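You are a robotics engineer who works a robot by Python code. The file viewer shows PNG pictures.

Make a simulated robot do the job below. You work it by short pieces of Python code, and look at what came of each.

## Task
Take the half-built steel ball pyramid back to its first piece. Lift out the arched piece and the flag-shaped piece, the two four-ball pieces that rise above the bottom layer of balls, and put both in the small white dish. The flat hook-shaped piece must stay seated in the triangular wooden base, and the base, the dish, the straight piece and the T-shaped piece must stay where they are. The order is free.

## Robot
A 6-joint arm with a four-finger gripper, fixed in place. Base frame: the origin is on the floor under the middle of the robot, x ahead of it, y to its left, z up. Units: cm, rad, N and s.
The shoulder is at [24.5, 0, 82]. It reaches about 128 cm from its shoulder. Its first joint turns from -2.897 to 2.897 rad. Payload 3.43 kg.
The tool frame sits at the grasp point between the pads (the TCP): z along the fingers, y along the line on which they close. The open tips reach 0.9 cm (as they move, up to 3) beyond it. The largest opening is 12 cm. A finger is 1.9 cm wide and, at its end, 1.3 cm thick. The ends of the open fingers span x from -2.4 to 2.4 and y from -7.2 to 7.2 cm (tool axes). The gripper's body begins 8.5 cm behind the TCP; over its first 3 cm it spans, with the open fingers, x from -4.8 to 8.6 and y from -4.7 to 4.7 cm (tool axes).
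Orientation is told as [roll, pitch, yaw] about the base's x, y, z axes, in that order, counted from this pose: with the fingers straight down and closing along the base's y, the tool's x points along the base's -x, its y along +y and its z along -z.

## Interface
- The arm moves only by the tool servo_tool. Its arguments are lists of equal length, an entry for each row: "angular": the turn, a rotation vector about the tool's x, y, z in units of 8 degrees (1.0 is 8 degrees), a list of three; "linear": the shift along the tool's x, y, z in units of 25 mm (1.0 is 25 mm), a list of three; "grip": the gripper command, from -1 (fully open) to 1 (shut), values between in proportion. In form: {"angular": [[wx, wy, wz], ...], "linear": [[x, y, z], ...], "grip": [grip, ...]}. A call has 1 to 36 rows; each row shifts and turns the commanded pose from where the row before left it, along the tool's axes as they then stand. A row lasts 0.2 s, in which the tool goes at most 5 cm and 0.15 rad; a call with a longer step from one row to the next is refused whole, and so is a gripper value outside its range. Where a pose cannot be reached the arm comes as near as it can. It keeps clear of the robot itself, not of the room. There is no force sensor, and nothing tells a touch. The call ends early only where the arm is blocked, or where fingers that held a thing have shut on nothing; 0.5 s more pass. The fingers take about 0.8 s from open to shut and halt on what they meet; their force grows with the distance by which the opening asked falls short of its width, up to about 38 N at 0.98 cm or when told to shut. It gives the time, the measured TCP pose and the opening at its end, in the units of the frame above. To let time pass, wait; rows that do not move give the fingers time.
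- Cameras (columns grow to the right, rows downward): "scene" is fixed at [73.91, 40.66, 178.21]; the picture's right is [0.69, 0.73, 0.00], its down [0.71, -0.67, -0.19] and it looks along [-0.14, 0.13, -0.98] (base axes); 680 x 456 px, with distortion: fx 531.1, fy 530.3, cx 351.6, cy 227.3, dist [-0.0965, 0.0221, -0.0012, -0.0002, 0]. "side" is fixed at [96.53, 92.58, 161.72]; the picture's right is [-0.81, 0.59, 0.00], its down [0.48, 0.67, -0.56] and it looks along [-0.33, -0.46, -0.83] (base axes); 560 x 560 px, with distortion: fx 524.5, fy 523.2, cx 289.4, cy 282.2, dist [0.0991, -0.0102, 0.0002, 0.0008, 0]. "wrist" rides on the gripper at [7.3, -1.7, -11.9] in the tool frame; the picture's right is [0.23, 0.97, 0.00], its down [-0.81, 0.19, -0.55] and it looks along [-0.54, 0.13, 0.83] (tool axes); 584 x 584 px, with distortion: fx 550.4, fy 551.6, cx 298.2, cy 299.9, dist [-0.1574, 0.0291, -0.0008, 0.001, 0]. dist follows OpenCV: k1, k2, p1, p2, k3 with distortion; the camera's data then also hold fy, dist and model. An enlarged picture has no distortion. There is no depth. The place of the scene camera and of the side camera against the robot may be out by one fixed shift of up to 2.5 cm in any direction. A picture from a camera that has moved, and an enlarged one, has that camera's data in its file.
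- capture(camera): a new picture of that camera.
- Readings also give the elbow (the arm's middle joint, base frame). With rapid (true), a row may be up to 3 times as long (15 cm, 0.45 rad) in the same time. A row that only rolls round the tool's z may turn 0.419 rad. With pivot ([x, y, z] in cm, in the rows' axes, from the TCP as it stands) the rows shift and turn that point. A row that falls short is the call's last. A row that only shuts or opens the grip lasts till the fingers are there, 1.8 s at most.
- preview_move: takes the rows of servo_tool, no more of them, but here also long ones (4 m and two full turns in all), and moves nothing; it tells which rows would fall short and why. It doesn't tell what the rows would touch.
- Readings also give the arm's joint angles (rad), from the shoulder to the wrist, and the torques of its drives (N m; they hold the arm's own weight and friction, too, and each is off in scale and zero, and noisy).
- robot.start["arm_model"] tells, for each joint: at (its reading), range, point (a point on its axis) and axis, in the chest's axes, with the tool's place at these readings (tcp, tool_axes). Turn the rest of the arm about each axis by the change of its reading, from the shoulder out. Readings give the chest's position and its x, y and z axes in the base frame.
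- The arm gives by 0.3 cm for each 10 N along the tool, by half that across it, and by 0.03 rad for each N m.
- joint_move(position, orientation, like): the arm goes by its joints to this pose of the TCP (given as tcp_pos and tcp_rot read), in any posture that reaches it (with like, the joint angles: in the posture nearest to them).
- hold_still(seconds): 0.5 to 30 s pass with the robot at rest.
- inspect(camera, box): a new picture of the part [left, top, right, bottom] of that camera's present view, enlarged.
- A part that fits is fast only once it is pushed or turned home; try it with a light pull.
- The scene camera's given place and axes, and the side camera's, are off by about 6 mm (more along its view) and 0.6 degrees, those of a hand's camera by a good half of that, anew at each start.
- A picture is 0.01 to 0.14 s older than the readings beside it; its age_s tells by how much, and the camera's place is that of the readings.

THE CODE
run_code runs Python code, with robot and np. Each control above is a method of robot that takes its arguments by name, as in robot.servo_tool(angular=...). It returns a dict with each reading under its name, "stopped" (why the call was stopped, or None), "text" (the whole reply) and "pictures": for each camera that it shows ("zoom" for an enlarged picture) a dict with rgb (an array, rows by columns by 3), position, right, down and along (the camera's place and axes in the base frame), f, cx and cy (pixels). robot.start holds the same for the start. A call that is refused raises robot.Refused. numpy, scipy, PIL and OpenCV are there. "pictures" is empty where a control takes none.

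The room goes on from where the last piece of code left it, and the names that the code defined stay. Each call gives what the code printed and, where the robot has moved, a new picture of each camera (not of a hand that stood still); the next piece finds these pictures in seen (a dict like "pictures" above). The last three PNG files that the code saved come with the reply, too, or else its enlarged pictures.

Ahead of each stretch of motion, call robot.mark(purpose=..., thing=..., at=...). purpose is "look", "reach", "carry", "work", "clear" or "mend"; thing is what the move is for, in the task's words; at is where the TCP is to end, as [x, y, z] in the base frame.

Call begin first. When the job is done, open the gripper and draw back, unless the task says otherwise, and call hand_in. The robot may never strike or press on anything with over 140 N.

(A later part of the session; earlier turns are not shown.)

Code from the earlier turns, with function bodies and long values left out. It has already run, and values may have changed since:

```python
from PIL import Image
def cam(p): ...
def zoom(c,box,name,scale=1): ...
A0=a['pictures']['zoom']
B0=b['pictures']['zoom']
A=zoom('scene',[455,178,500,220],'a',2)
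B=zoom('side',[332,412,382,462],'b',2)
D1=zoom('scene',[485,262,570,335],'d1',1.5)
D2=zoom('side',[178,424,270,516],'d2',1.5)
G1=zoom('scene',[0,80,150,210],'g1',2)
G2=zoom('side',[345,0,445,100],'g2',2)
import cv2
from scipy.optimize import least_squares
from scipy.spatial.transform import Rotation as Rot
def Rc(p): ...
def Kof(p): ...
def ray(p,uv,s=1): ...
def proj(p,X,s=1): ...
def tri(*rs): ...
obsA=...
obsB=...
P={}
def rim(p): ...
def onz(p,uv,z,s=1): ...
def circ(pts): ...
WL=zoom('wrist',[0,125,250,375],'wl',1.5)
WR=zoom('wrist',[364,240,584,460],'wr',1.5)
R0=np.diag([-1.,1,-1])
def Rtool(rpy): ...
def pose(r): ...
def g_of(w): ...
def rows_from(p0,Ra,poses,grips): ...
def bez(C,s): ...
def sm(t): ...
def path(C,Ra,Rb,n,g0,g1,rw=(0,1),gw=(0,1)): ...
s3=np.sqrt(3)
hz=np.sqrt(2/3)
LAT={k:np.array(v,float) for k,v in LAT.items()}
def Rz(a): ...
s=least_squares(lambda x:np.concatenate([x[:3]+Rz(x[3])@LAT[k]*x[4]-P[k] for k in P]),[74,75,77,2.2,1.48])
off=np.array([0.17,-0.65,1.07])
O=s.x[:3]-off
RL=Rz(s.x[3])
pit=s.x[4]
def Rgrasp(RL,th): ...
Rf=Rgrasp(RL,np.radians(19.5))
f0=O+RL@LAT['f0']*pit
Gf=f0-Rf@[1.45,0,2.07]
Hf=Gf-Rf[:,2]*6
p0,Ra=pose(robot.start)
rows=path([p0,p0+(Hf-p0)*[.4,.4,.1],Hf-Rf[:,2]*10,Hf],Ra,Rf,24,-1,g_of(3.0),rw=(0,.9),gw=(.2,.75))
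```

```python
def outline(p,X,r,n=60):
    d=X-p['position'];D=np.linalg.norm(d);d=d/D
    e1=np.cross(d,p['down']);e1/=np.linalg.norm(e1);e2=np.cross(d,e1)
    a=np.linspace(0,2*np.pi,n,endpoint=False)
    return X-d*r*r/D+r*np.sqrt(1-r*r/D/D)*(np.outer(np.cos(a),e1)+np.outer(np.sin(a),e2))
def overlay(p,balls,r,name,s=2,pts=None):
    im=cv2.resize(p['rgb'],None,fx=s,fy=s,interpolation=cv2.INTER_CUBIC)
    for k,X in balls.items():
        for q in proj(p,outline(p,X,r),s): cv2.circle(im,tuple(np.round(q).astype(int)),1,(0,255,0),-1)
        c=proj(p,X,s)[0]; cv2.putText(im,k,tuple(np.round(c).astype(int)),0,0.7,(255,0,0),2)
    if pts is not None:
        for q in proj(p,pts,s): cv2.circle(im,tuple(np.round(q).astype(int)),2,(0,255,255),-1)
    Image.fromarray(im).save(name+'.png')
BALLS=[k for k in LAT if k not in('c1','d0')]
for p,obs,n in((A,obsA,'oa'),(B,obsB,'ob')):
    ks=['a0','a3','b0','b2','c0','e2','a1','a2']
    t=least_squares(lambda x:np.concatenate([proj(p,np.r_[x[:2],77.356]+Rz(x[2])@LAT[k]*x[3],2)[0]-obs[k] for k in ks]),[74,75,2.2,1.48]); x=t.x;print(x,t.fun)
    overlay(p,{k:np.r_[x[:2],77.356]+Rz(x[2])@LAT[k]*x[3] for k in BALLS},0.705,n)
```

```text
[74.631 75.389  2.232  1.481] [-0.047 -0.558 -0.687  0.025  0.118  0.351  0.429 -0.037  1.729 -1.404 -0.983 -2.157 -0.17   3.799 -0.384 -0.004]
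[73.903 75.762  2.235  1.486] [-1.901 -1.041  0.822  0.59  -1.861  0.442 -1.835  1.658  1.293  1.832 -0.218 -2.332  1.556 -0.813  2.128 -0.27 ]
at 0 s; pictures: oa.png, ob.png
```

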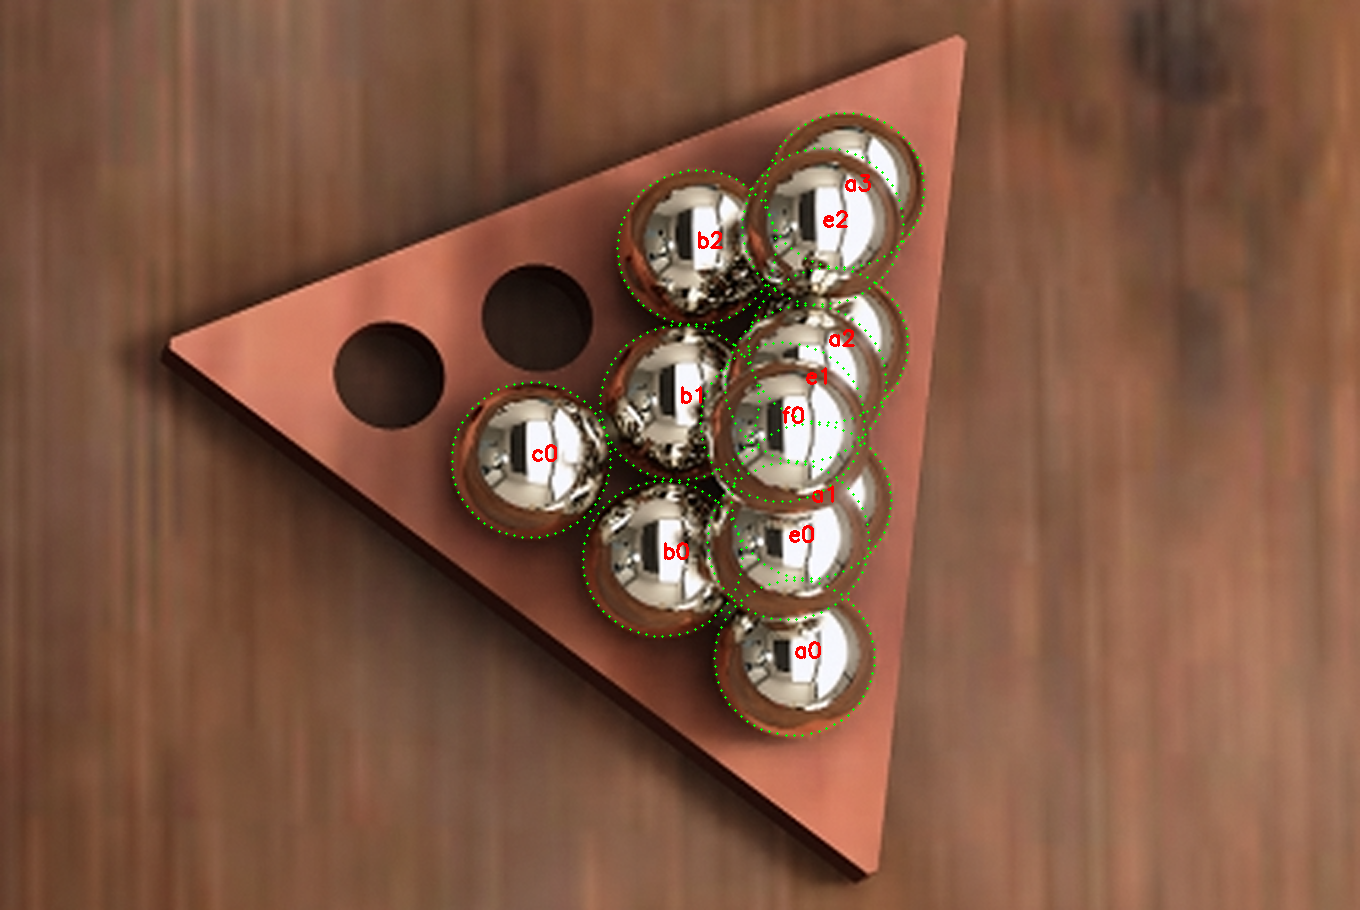

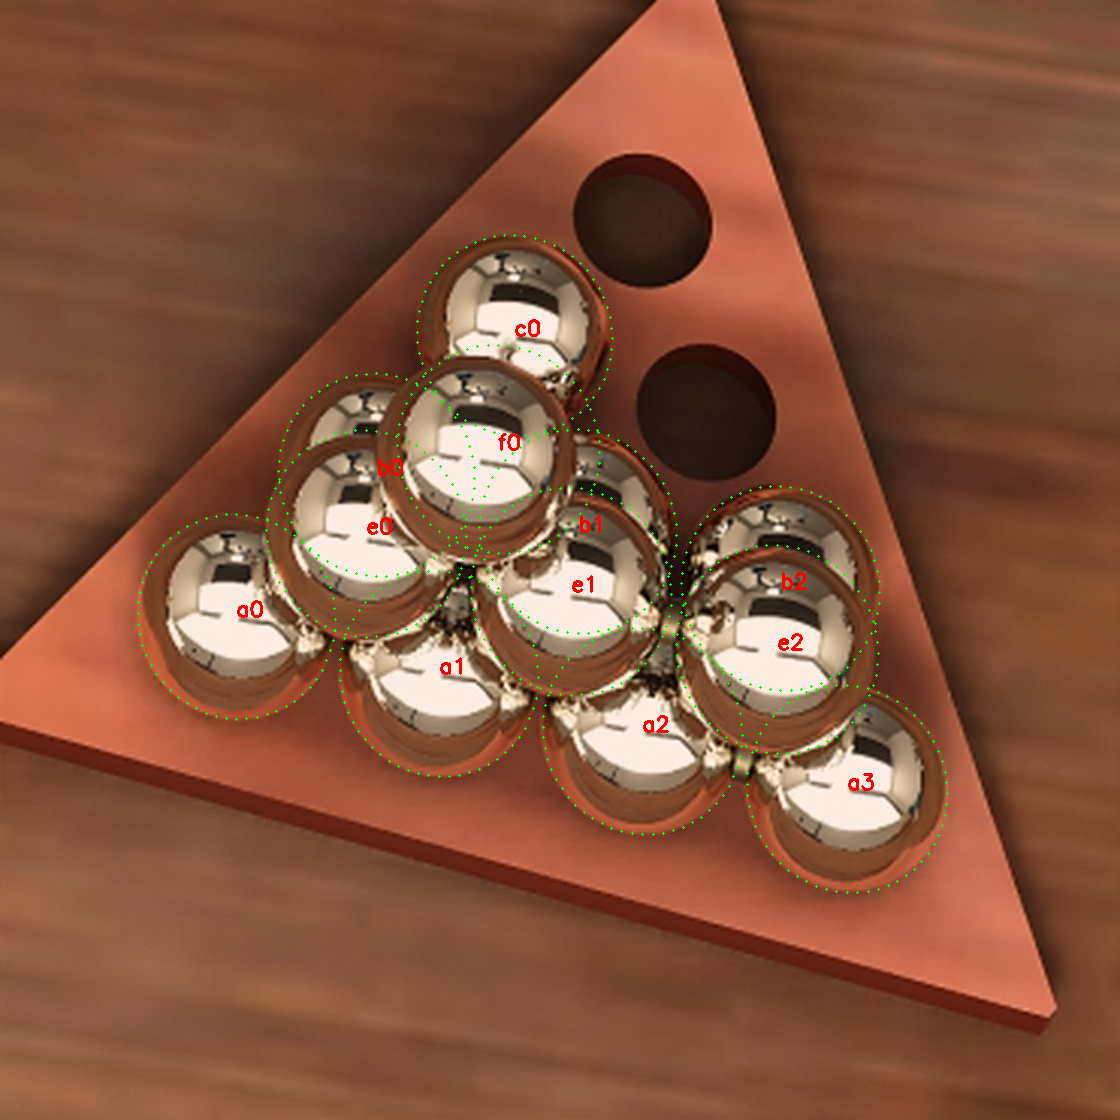

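```python
robot.mark(purpose='reach',thing='flag-shaped piece',at=Gf.tolist())
r1=robot.servo_tool(**rows); print(r1['text'], r1['stopped'])
print(Hf, Rot.from_matrix(Rf@R0.T).as_euler('xyz'))
W1=zoom('wrist',[130,60,490,420],'w1',2)
S1=zoom('side',[315,365,415,465],'s1',2)
C1=zoom('scene',[430,140,530,230],'c1',2)
```

```text
t: 6.0
tcp_pos: [71.17, 74.03, 86.33]
tcp_rot: [0.34, 0.005, -0.905]
width: 3.0
joint angles: [-1.056, 0.574, 0.0, 1.885, -0.141, 1.248, 1.984]
joint torques: [3.2, -39.95, -0.56, -13.8, -0.13, -0.64, -0.15]
elbow: [37.81, 23.69, 123.72]
joints allow a turn about the tool's z of: [1.047, -4.887]
chest position: [25.47, -0.0, 81.7]
chest axes: [[0.9999, 0.0002, -0.0133], [-0.0002, 1.0, -0.0001], [0.0133, 0.0001, 0.9999]] None
[71.304 74.088 86.306] [ 0.34   0.    -0.906]
w1 {'position': array([62.39, 76.21, 96.97]), 'right': array([0.579, 0.747, 0.326]), 'down': array([ 0.499, -0.641,  0.582]), 'along': array([ 0.644, -0.175, -0.745]), 'f': 850.3, 'cx': 272.6, 'cy': 391.1, 'age_s': 0.043} (584, 584, 3)
s1 {'position': array([ 96.53,  92.58, 161.72]), 'right': array([-0.811,  0.586,  0.   ]), 'down': array([ 0.484,  0.67 , -0.563]), 'along': array([-0.33 , -0.456, -0.827]), 'f': 2960.1, 'cx': -142.7, 'cy': -463.4, 'age_s': 0.055} (560, 560, 3)
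c1 {'position': array([ 73.91,  40.66, 178.21]), 'right': array([0.687, 0.726, 0.   ]), 'down': array([ 0.713, -0.675, -0.19 ]), 'along': array([-0.138,  0.131, -0.982]), 'f': 2647.5, 'cx': -306.6, 'cy': 441.3, 'age_s': 0.103} (455, 680, 3)
at 6 s; pictures: scene, wrist, side, w1.png, s1.png, c1.png
```

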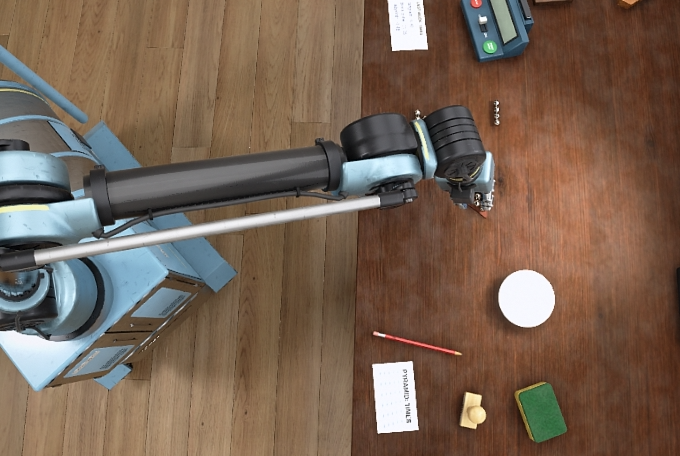

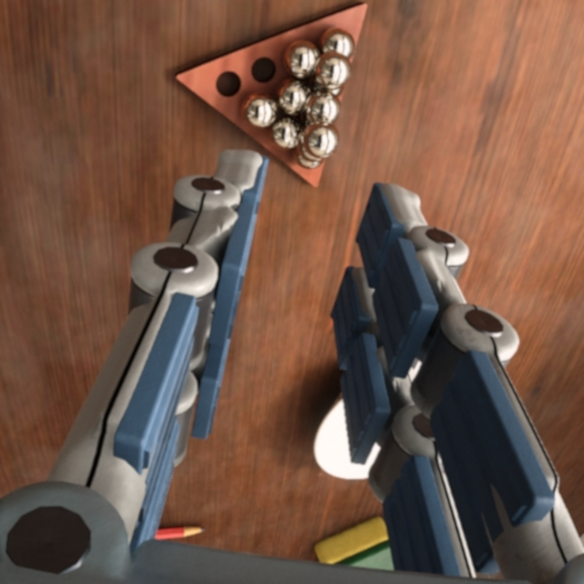

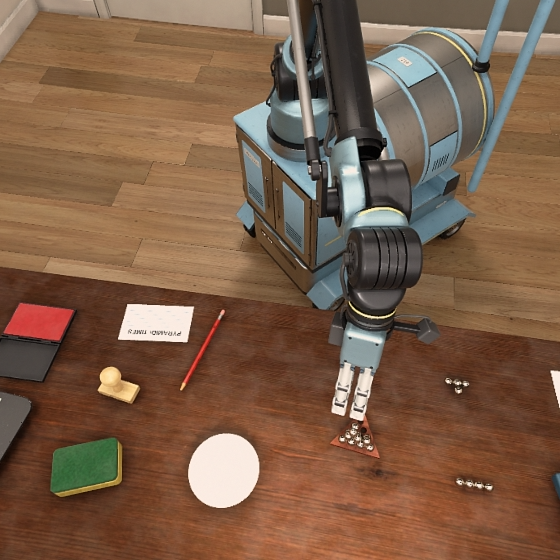

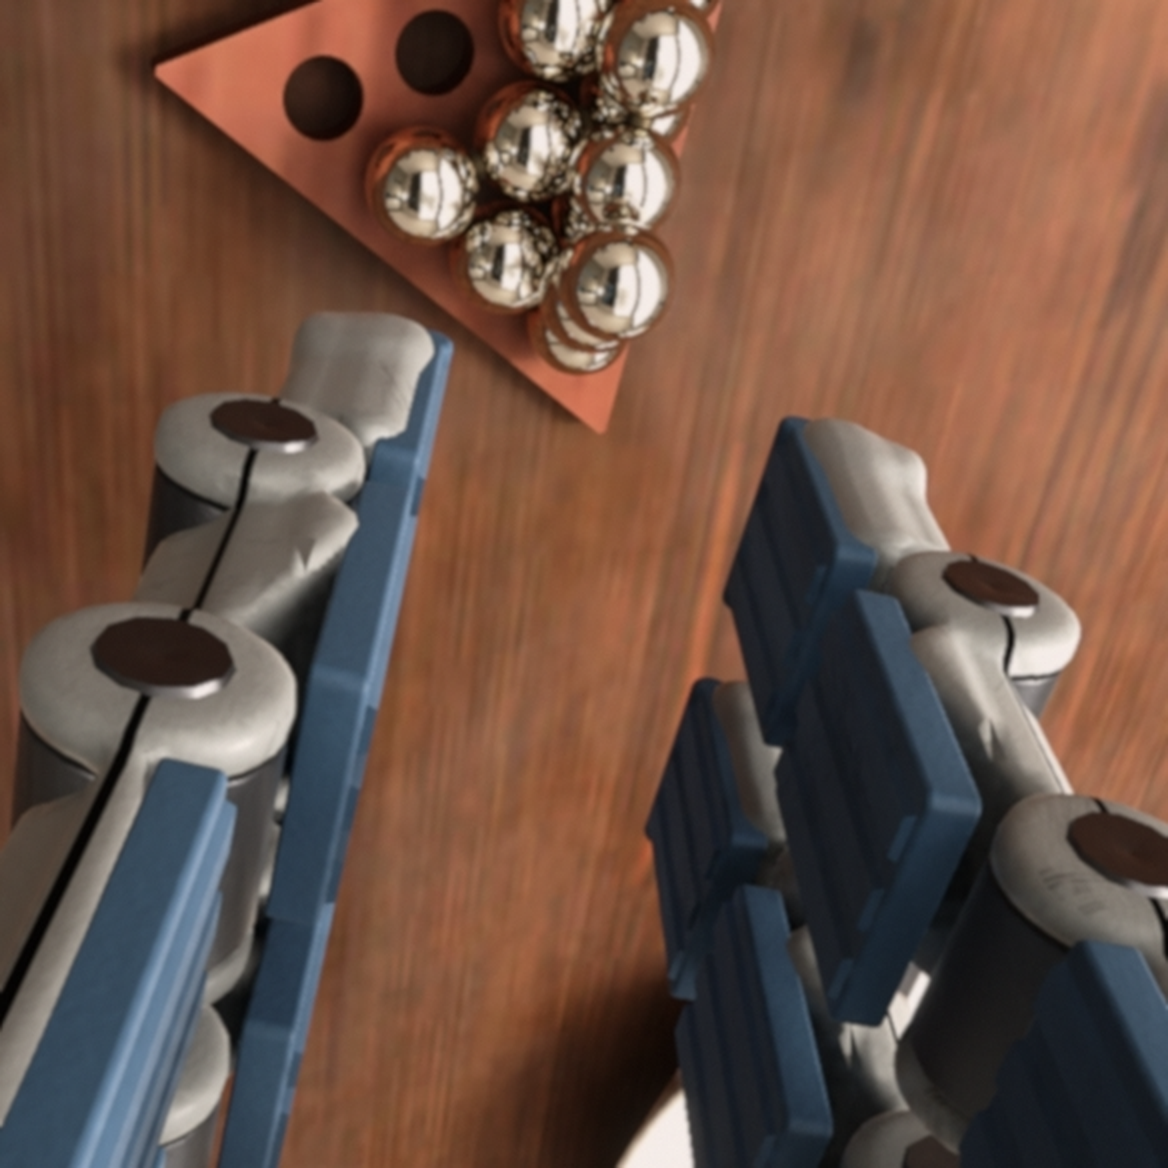

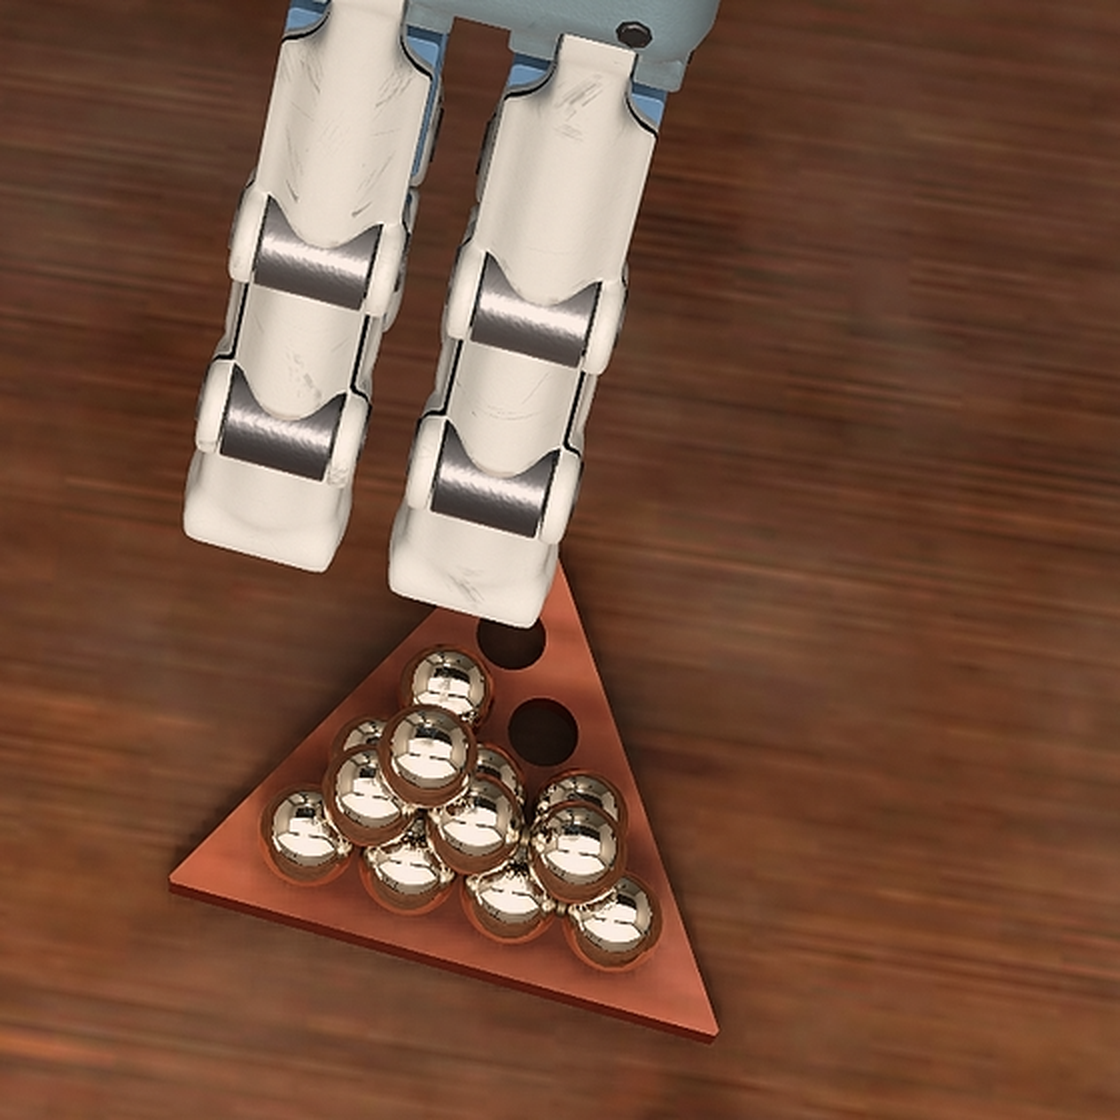

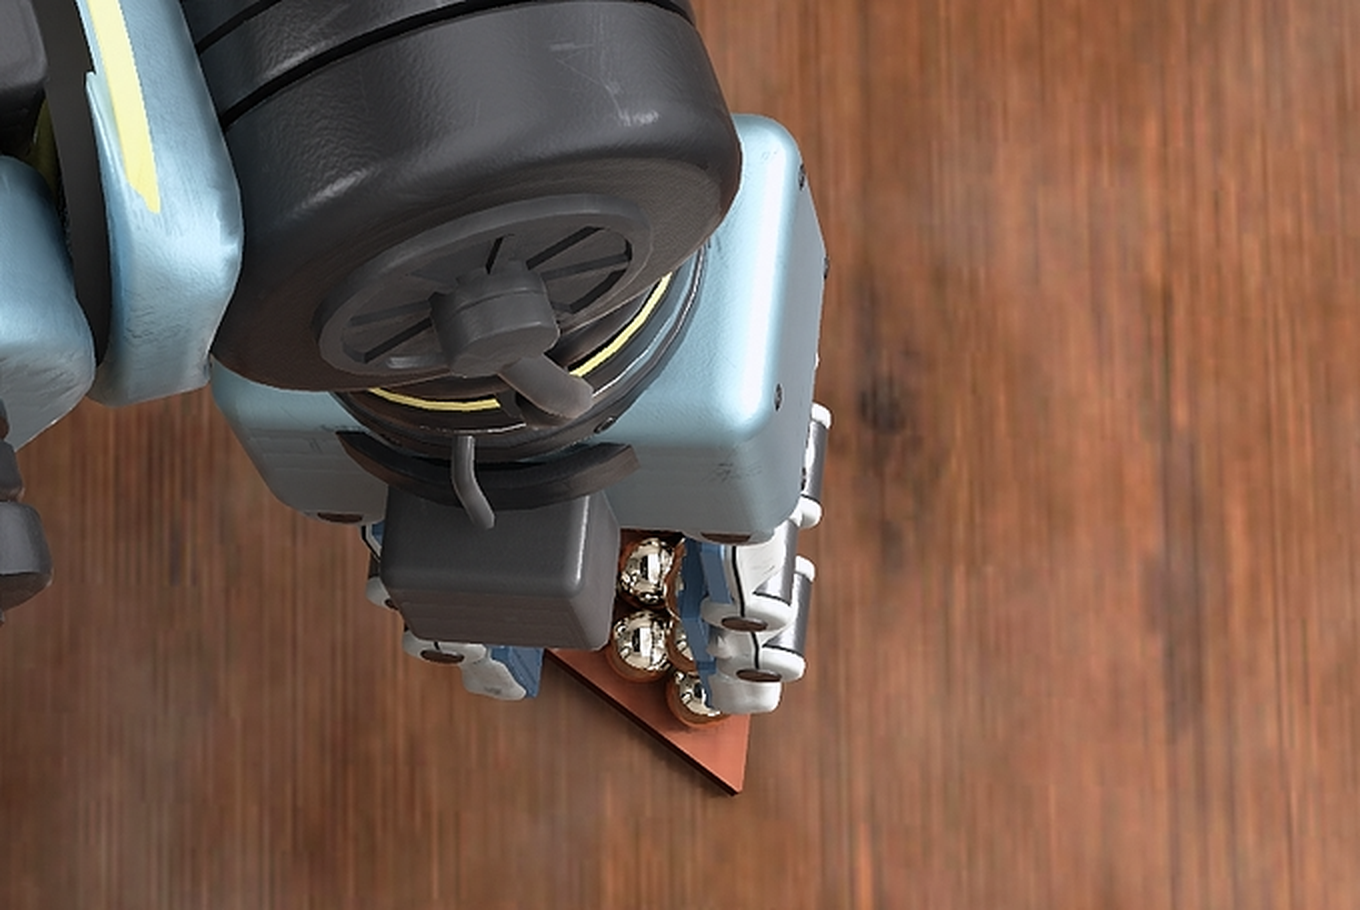

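```python
W1a=zoom('wrist',[235,20,375,180],'w1a',2)
W1b=zoom('wrist',[165,0,385,220],'w1b',2)
W1c=zoom('wrist',[215,135,435,355],'w1c',2)
```

```text
w1a {'position': array([62.39, 76.21, 96.97]), 'right': array([0.579, 0.747, 0.326]), 'down': array([ 0.499, -0.641,  0.582]), 'along': array([ 0.644, -0.175, -0.745]), 'f': 1873.8, 'cx': 268.2, 'cy': 993.9, 'age_s': 0.043} (584, 584, 3)
w1b {'position': array([62.39, 76.21, 96.97]), 'right': array([0.579, 0.747, 0.326]), 'down': array([ 0.499, -0.641,  0.582]), 'along': array([ 0.644, -0.175, -0.745]), 'f': 1354.1, 'cx': 353.8, 'cy': 780.8, 'age_s': 0.043} (584, 584, 3)
w1c {'position': array([62.39, 76.21, 96.97]), 'right': array([0.579, 0.747, 0.326]), 'down': array([ 0.499, -0.641,  0.582]), 'along': array([ 0.644, -0.175, -0.745]), 'f': 1430.2, 'cx': 220.2, 'cy': 438.4, 'age_s': 0.043} (584, 584, 3)
at 6 s; pictures: w1a.png, w1b.png, w1c.png
```

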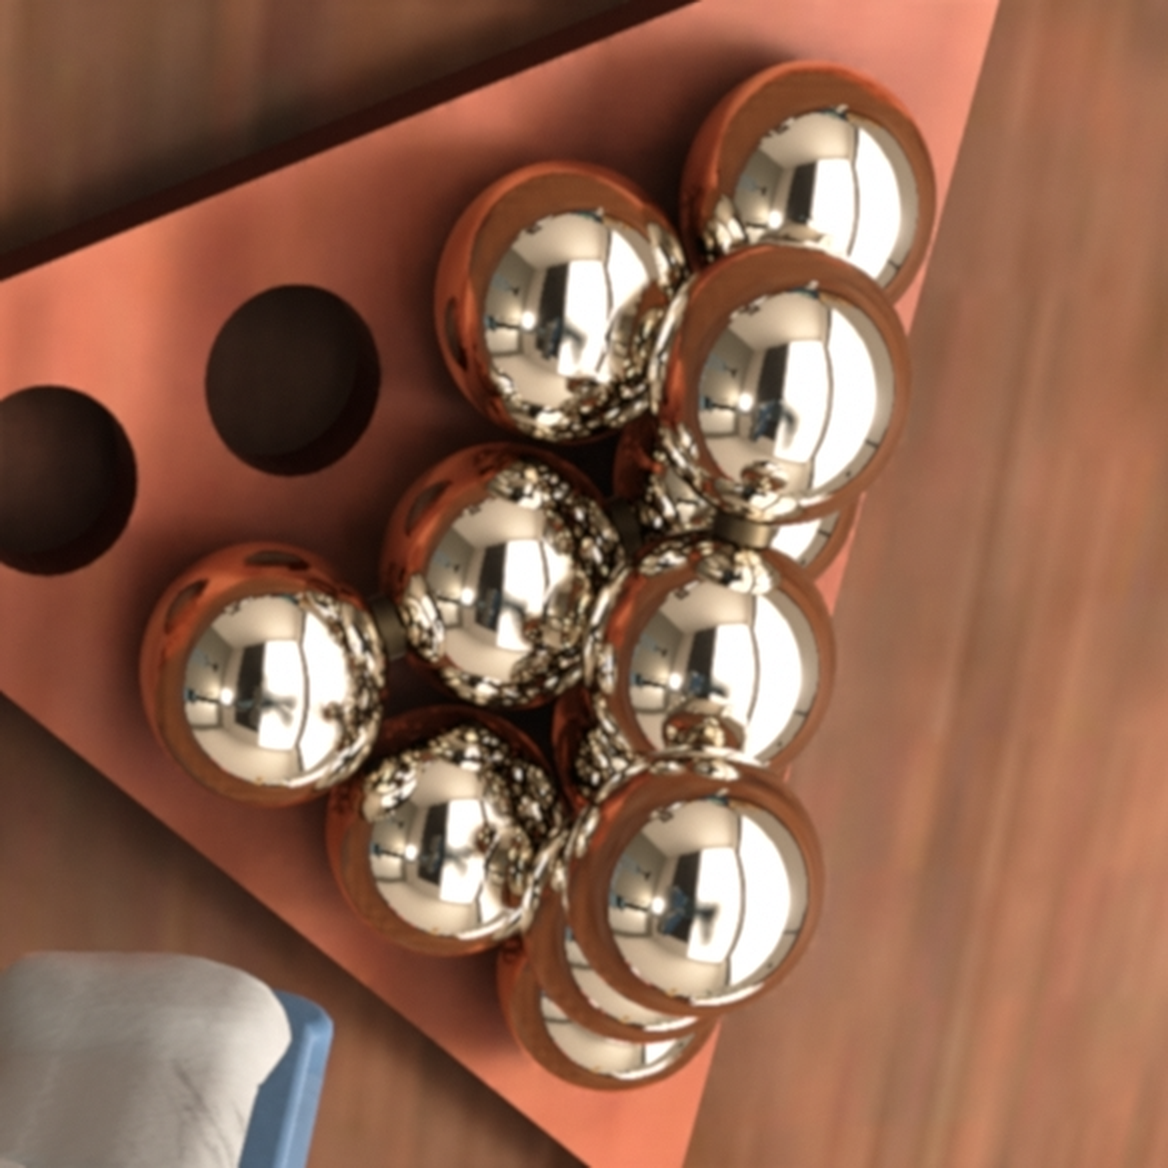

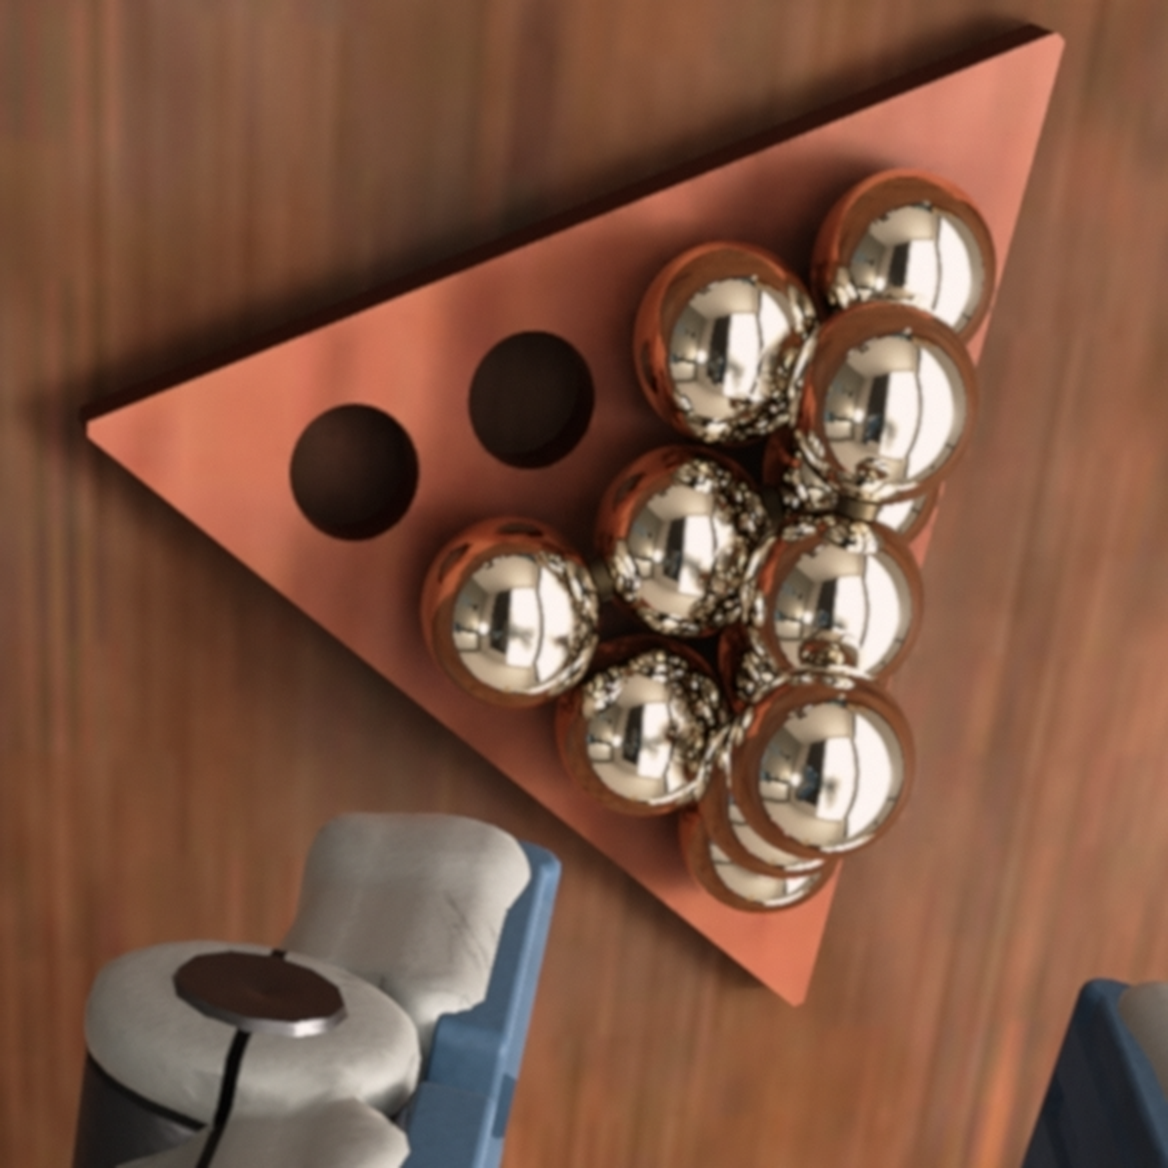

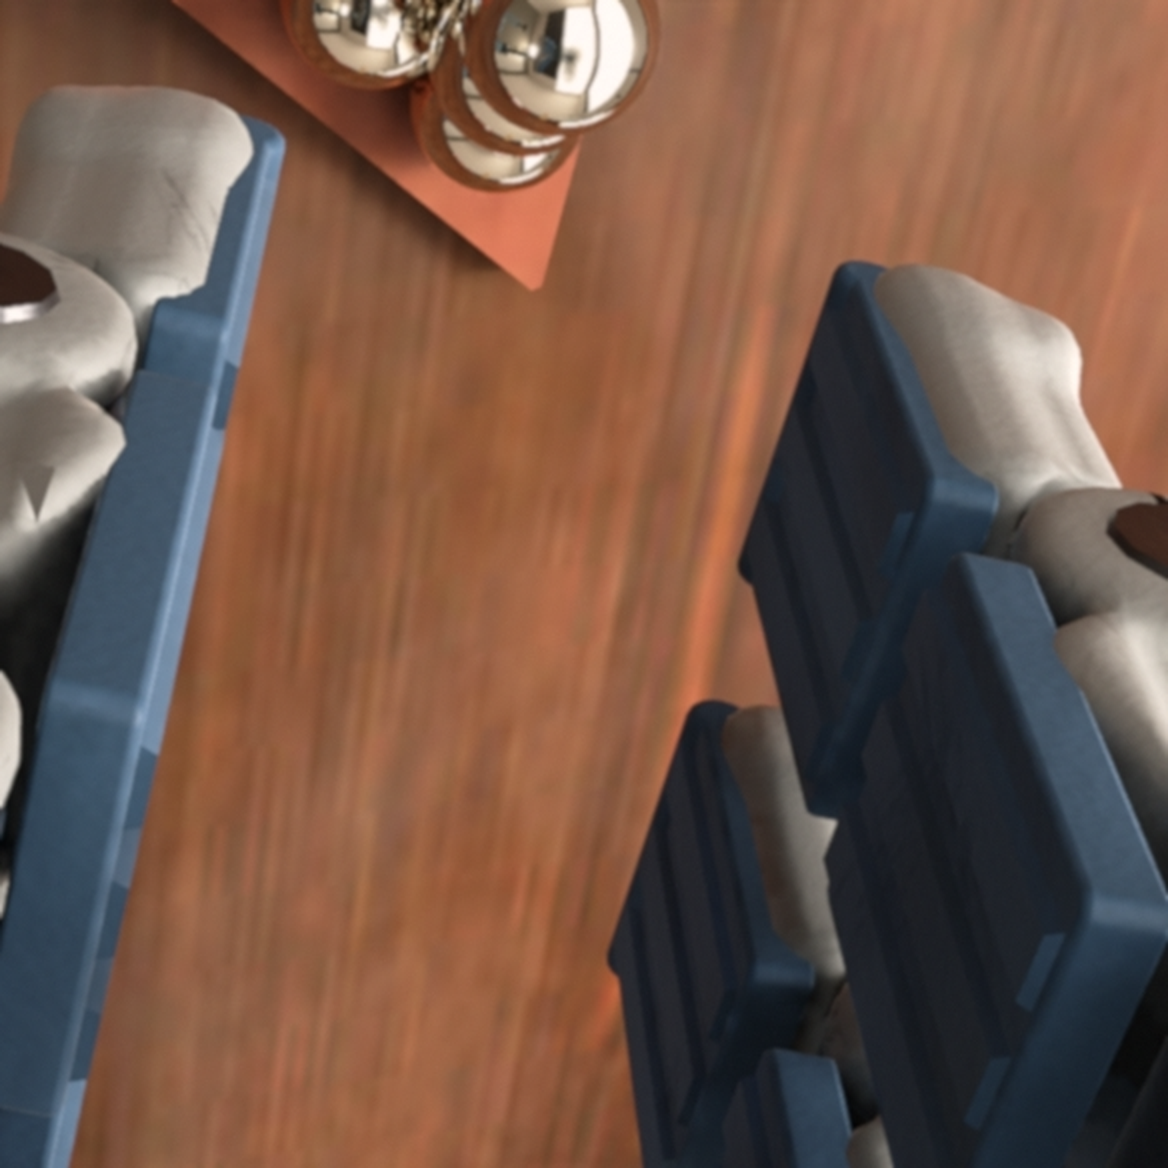

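```python
T0=pose(robot.start);T1_=pose(r1)
PAR=dict(wt=([0,0,0],.3),wr=([0,0,0],.006),ct=([0,0,0],.5),cr=([0,0,0],.008),st=([0,0,0],.5),sr=([0,0,0],.008),sh=([0,0,0],1.5),
 O=(O,5),yaw=([2.235],.1),pit=([1.48],.03),pz=([-.46],.1),cd=([4.55],.2),df=([0,0,0],.3),
 xo=([2.4],.04),xi=([.5],.04),zt=([.9],.04),pl=([2.7],.5),py=([0],.04),L=([5.35],.3),yb=([3.],.2),zb=([-8.9],.3),dk=([1.25],.2),dd=([1.15],.2),lm=([3.3],.2),xc=([2.6],.2),T0=([0,0,0],.05),T1=([0,0,0],.05),Q0=([0,0,0],.003),Q1=([0,0,0],.003))
POSES={0:(T0,11.99),1:(T1_,3.0)}
def unpack(x):
    d={};i=0
    for k,(v,sg) in PAR.items():
        n=len(v); d[k]=x[i:i+n] if n>1 else x[i]; i+=n
    return d
def tp(d,i):
    (p,R),w=POSES[i]; return p+d['T%d'%i],Rot.from_rotvec(d['Q%d'%i]).as_matrix()@R,w
def fix(p,kind,d,i=None):
    q=dict(p);R=Rc(p); U,_,Vt=np.linalg.svd(R);R=U@Vt
    pos=p['position']+R@d[kind+'t']+(0 if kind=='w' else d['sh']); R=R@Rot.from_rotvec(d[kind+'r']).as_matrix()
    if kind=='w' and i is not None:
        (p_,R_),_=POSES[i]; pn,Rn,_=tp(d,i); pos=pn+Rn@R_.T@(pos-p_); R=Rn@R_.T@R
    q['position']=pos;q['right'],q['down'],q['along']=R.T; return q
def kz(d,w): return d['zb']+np.sqrt(d['L']**2-(w/2+d['dk']-d['yb'])**2)
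def tipz(d,w): return d['zt']+kz(d,w)-kz(d,12)
def point(d,f,i):
    if f[0]=='ball': return d['O']+Rz(d['yaw'])@(LAT[f[1]]*d['pit']+(d['df'] if f[1]=='f0' else 0))
    if f[0]=='hole': return d['O']+Rz(d['yaw'])@(LAT[f[1]]*d['pit']+[0,0,d['pz']])
    if f[0]=='cor':
        c=LAT['b1'];e=(LAT[f[1]]-c)/s3; return d['O']+Rz(d['yaw'])@(c*d['pit']+e*d['cd']+[0,0,d['pz']])
    p,R,w=tp(d,i); sy=f[1]
    if f[0] in('tip','top'):
        x={2:d['xo'],1:d['xi'],-1:-d['xi'],-2:-d['xo']}[f[2]]; X=[x,sy*(w/2+d['py']),tipz(d,w)-(d['pl'] if f[0]=='top' else 0)]
    else:
        x=f[2]*d['xc'] if abs(f[2])==1 else np.sign(f[2])*(d['xo']+d['xi'])/2
        X={'base':[x,sy*d['yb'],d['zb']],'kn':[x,sy*(w/2+d['dk']),kz(d,w)],'di':[x,sy*(w/2+d['dd']),kz(d,w)+d['lm']]}[f[0]]
    return p+R@np.array(X)
OBS=[]
def add(p,kind,i,s,sig,items): OBS.append((p,kind,i,s,sig,items))
add(A,'c',0,2,2,[(('ball',k),obsA[k]) for k in('a0','a3','b0','b2','c0','e2','f0')]+[(('hole','c1'),(538,317)),(('hole','d0'),(389,375)),(('cor','d0'),(171,343)),(('cor','a0'),(872,872)),(('cor','a3'),(963,38))])
add(B,'s',0,2,2,[(('ball',k),obsB[k]) for k in('a0','a1','a2','a3','c0','e1','e2','f0')]+[(('hole','c1'),(706,411)),(('hole','d0'),(642,220)),(('cor','a3'),(1053,1012))])
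add(WL,'w',0,1.5,4,[(('tip',-1,2),(302,98)),(('tip',-1,1),(299,340)),(('tip',-1,-1),(297,438)),(('tip',-1,-2),(295,634)),(('top',-1,2),(133,238)),(('top',-1,1),(140,502)),(('top',-1,-1),(143,622)),(('top',-1,-2),(153,827))])
add(WR,'w',0,1.5,4,[(('tip',1,2),(690,50)),(('tip',1,1),(568,272)),(('tip',1,-1),(516,362)),(('tip',1,-2),(415,547)),(('top',1,1),(724,508)),(('top',1,-1),(660,605)),(('top',1,-2),(529,795))])
add(G1,'c',0,2,2,[(('base',1,-1),(703,370)),(('kn',1,-1),(950,294)),(('di',1,-1),(1016,359)),(('kn',-1,-1),(372,772)),(('di',-1,-1),(474,811)),(('base',-1,-1),(446,580))])
add(G2,'s',0,2,2,[(('base',1,-1),(608,98)),(('kn',1,-1),(766,440)),(('di',1,-1),(720,643)),(('kn',-1,-1),(133,22)),(('di',-1,-1),(117,228)),(('tip',-1,-2),(153,437)),(('tip',-1,1),(279,381))])
add(W1c,'w',1,2,5,[(('tip',-1,2),(288,130)),(('tip',1,2),(842,259)),(('tip',1,1),(737,567)),(('tip',1,-1),(693,700)),(('tip',1,-2),(608,962)),(('top',1,2),(932,478)),(('top',1,1),(808,812)),(('top',1,-1),(755,965))])
add(W1,'w',1,2,4,[(('di',-1,1),(262,421)),(('kn',-1,1),(162,654)),(('di',1,1),(992,586))])
add(C1,'c',1,2,2,[(('kn',1,-1),(745,624)),(('di',1,-1),(759,676)),(('di',-1,-1),(441,657)),(('base',1,-1),(727,537)),(('base',-1,-1),(341,516))])
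add(S1,'s',1,2,5,[(('kn',1,2),(537,317)),(('di',1,2),(495,487)),(('kn',1,-2),(318,258)),(('di',1,-2),(279,430))])
add(W1b,'w',1,2,2,[(('hole','c1'),(531.5,399.5)),(('hole','d0'),(354,471.5)),(('cor','d0'),(87,429)),(('cor','a0'),(798,1004)),(('cor','a3'),(1060,37))])
add(W1a,'w',1,2,4,[(('ball','c0'),(263,674)),(('ball','b2'),(562,302)),(('ball','a3'),(808,202)),(('ball','e2'),(782,385)),(('ball','b1'),(503,576)),(('ball','f0'),(695,885)),(('ball','b0'),(446,831)),(('ball','e1'),(711,664))])
def resid(x,verbose=False):
    d=unpack(x);out=[]
    for p,kind,i,s,sig,items in OBS:
        e=proj(fix(p,kind,d,i),np.array([point(d,f,i) for f,_ in items]),s)-np.array([uv for _,uv in items])
        if verbose: print(kind,i,np.round(e.ravel(),1))
        out.append(e.ravel()/sig)
    for k,(v,sg) in PAR.items(): out.append((np.atleast_1d(d[k])-v)/sg)
    return np.concatenate(out)
def solve(verbose=True):
    x0=np.concatenate([np.array(v,float) for v,_ in PAR.values()])
    so=least_squares(resid,x0,loss='soft_l1',f_scale=2,x_scale='jac'); d=unpack(so.x); sd=unpack(np.sqrt(np.diag(np.linalg.inv(so.jac.T@so.jac))))
    if verbose:
        resid(so.x,True)
        for k in d: print(k,np.round(d[k],4),np.round(sd[k],3))
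    return d
d=solve()
p,R,w=tp(d,1)
for k in('f0','e0','e1'): print(k,R.T@(point(d,('ball',k),1)-p))
print(tipz(d,3),tipz(d,1.35))
```

```text
c 0 [ 0.1  0.7  0.6 -0.   0.   1.4  1.1  0.2  1.4 -0.5 -0.9 -1.5 -1.2  0.7 -0.8  0.4 -0.2 -0.4 -0.5 -0.3 -0.2 -0.8 -1.   0.2]
s 0 [-0.1  1.4  2.2  0.4  1.7 -0.2 -0.7 -0.6  1.   3.8 -0.9 -0.8 -2.9 -1.1  0.4  0.   0.6  1.1  0.8  0.2 -1.8 -1.4]
w 0 [-3.7  2.8 -4.3 -4.1 -3.8  0.3 -4.8 -5.1  2.6  2.4  5.2  9.   6.4  4.4  3.9  9.9]
w 0 [ -2.2   4.9   1.9  -0.6   1.9   4.8   5.3  -1.   -8.6   2.4 -10.7   8.8  -2.   10. ]
c 0 [-0.4 -1.6 -0.8  1.3  1.2 -0.8  2.5 -0.3  0.7 -0.5 -2.9  2.1]
s 0 [ 1.3 -1.2 -1.5  1.2  2.6  2.4  0.8 -0.2  0.9 -0.5 -2.2 -0.4 -2.2 -1.1]
w 1 [ -9.5 -10.3   6.8  -6.2  10.9  -7.8  10.1  -4.9  10.5 -10.1  -9.5 -10.1  -8.3  -2.2  -9.   -5.8]
w 1 [ 2.6  2.4  5.4 -7.   2.8  0.4]
c 1 [-0.9  1.2  0.9  1.   2.5 -0.2  3.2 -1.  -2.1 -1.4]
s 1 [-4.6 -7.  -5.2 -7.6  0.  -4.4  2.5 -6.5]
w 1 [-0.8  0.4 -1.4  0.7 -0.6 -1.7  1.3  4.5 -0.3 -0. ]
w 1 [-0.2  0.8  0.7 -1.  -0.8 -0.5  2.8 -1.5 -1.4  0.3  3.  -0.1 -1.3  1.2  2.6 -0.7]
wt [-0.173 -0.001  0.08 ] [0.044 0.053 0.052]
wr [ 0.017  0.002 -0.   ] [0.003 0.003 0.001]
ct [ 0.459 -0.127  0.165] [0.401 0.366 0.37 ]
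cr [-0.004 -0.008 -0.006] [0.003 0.002 0.001]
st [-0.    -0.375  0.086] [0.365 0.4   0.371]
sr [-0.008 -0.008  0.003] [0.003 0.003 0.001]
sh [-0.214  1.323 -0.088] [0.401 0.406 0.385]
O [74.215 76.66  75.954] [0.063 0.062 0.088]
yaw 2.2387 0.002
pit 1.4964 0.004
pz -0.4745 0.018
cd 4.6223 0.012
df [-0.116 -0.082  0.025] [0.012 0.013 0.031]
xo 2.3225 0.014
xi 0.4539 0.011
zt 0.9035 0.039
pl 2.7436 0.025
py 0.0572 0.016
L 5.3784 0.028
yb 3.1398 0.018
zb -8.9827 0.061
dk 1.3275 0.018
dd 1.2648 0.016
lm 3.3901 0.03
xc 2.3909 0.027
T0 [-0.009 -0.012 -0.005] [0.049 0.049 0.049]
T1 [0.009 0.011 0.005] [0.049 0.048 0.049]
Q0 [ 0.004  0.002 -0.002] [0.003 0.003 0.002]
Q1 [-0.004 -0.002  0.   ] [0.002 0.002 0.002]
f0 [1.553 0.406 8.536]
e0 [0.919 0.323 9.827]
e1 [2.416 0.319 9.828]
2.897904926186335 2.7853618647716143
at 6 s; pictures: none, as the robot has not moved
```

```python
def line_tool(dv,n,g0,g1=None):
    g1=g0 if g1 is None else g1
    ss=np.diff(sm(np.linspace(0,1,n+1)))
    return dict(angular=[[0,0,0]]*n,linear=[(np.array(dv)*s/2.5).tolist() for s in ss],grip=np.linspace(g0,g1,n+1)[1:].tolist())
dv=np.array([1.553,0.406,8.536])-[1.45,0,2.12]
p,R=pose(r1)
robot.mark(purpose='reach',thing='flag-shaped piece',at=(p+R@dv).tolist())
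r2=robot.servo_tool(**line_tool(dv,8,g_of(3.0))); print(r2['text'],r2['stopped'],p+R@dv, R.T@(pose(r2)[0]-p),dv)
W2=zoom('wrist',[150,30,450,330],'w2',2)
S2=zoom('side',[322,392,392,462],'s2',2)
C2=zoom('scene',[450,175,515,230],'c2',2)
```

```text
t: 8.0
tcp_pos: [73.0, 75.56, 80.43]
tcp_rot: [0.341, 0.006, -0.904]
width: 3.0
joint angles: [-1.045, 0.663, 0.0, 1.965, -0.138, 1.246, 1.972]
joint torques: [2.27, -42.47, -0.3, -13.81, -0.04, -0.75, -0.21]
elbow: [39.66, 26.44, 121.13]
joints allow a turn about the tool's z of: [1.047, -4.887]
chest position: [25.47, -0.0, 81.7]
chest axes: [[0.9999, 0.0002, -0.0133], [-0.0002, 1.0, -0.0001], [0.0133, 0.0001, 0.9999]] None [73.072 75.692 80.417] [0.043 0.28  6.358] [0.103 0.406 6.416]
w2 {'position': array([64.23, 77.79, 91.17]), 'right': array([0.578, 0.748, 0.327]), 'down': array([ 0.501, -0.641,  0.581]), 'along': array([ 0.644, -0.172, -0.745]), 'f': 1017.7, 'cx': 288.9, 'cy': 525.9, 'age_s': 0.044} (584, 584, 3)
s2 {'position': array([ 96.53,  92.58, 161.72]), 'right': array([-0.811,  0.586,  0.   ]), 'down': array([ 0.484,  0.67 , -0.563]), 'along': array([-0.33 , -0.456, -0.827]), 'f': 4224.3, 'cx': -259.3, 'cy': -876.7, 'age_s': 0.089} (560, 560, 3)
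c2 {'position': array([ 73.91,  40.66, 178.21]), 'right': array([0.687, 0.726, 0.   ]), 'down': array([ 0.713, -0.675, -0.19 ]), 'along': array([-0.138,  0.131, -0.982]), 'f': 4349.2, 'cx': -740.3, 'cy': 432.8, 'age_s': 0.071} (455, 680, 3)
at 8 s; pictures: scene, wrist, side, w2.png, s2.png, c2.png
```

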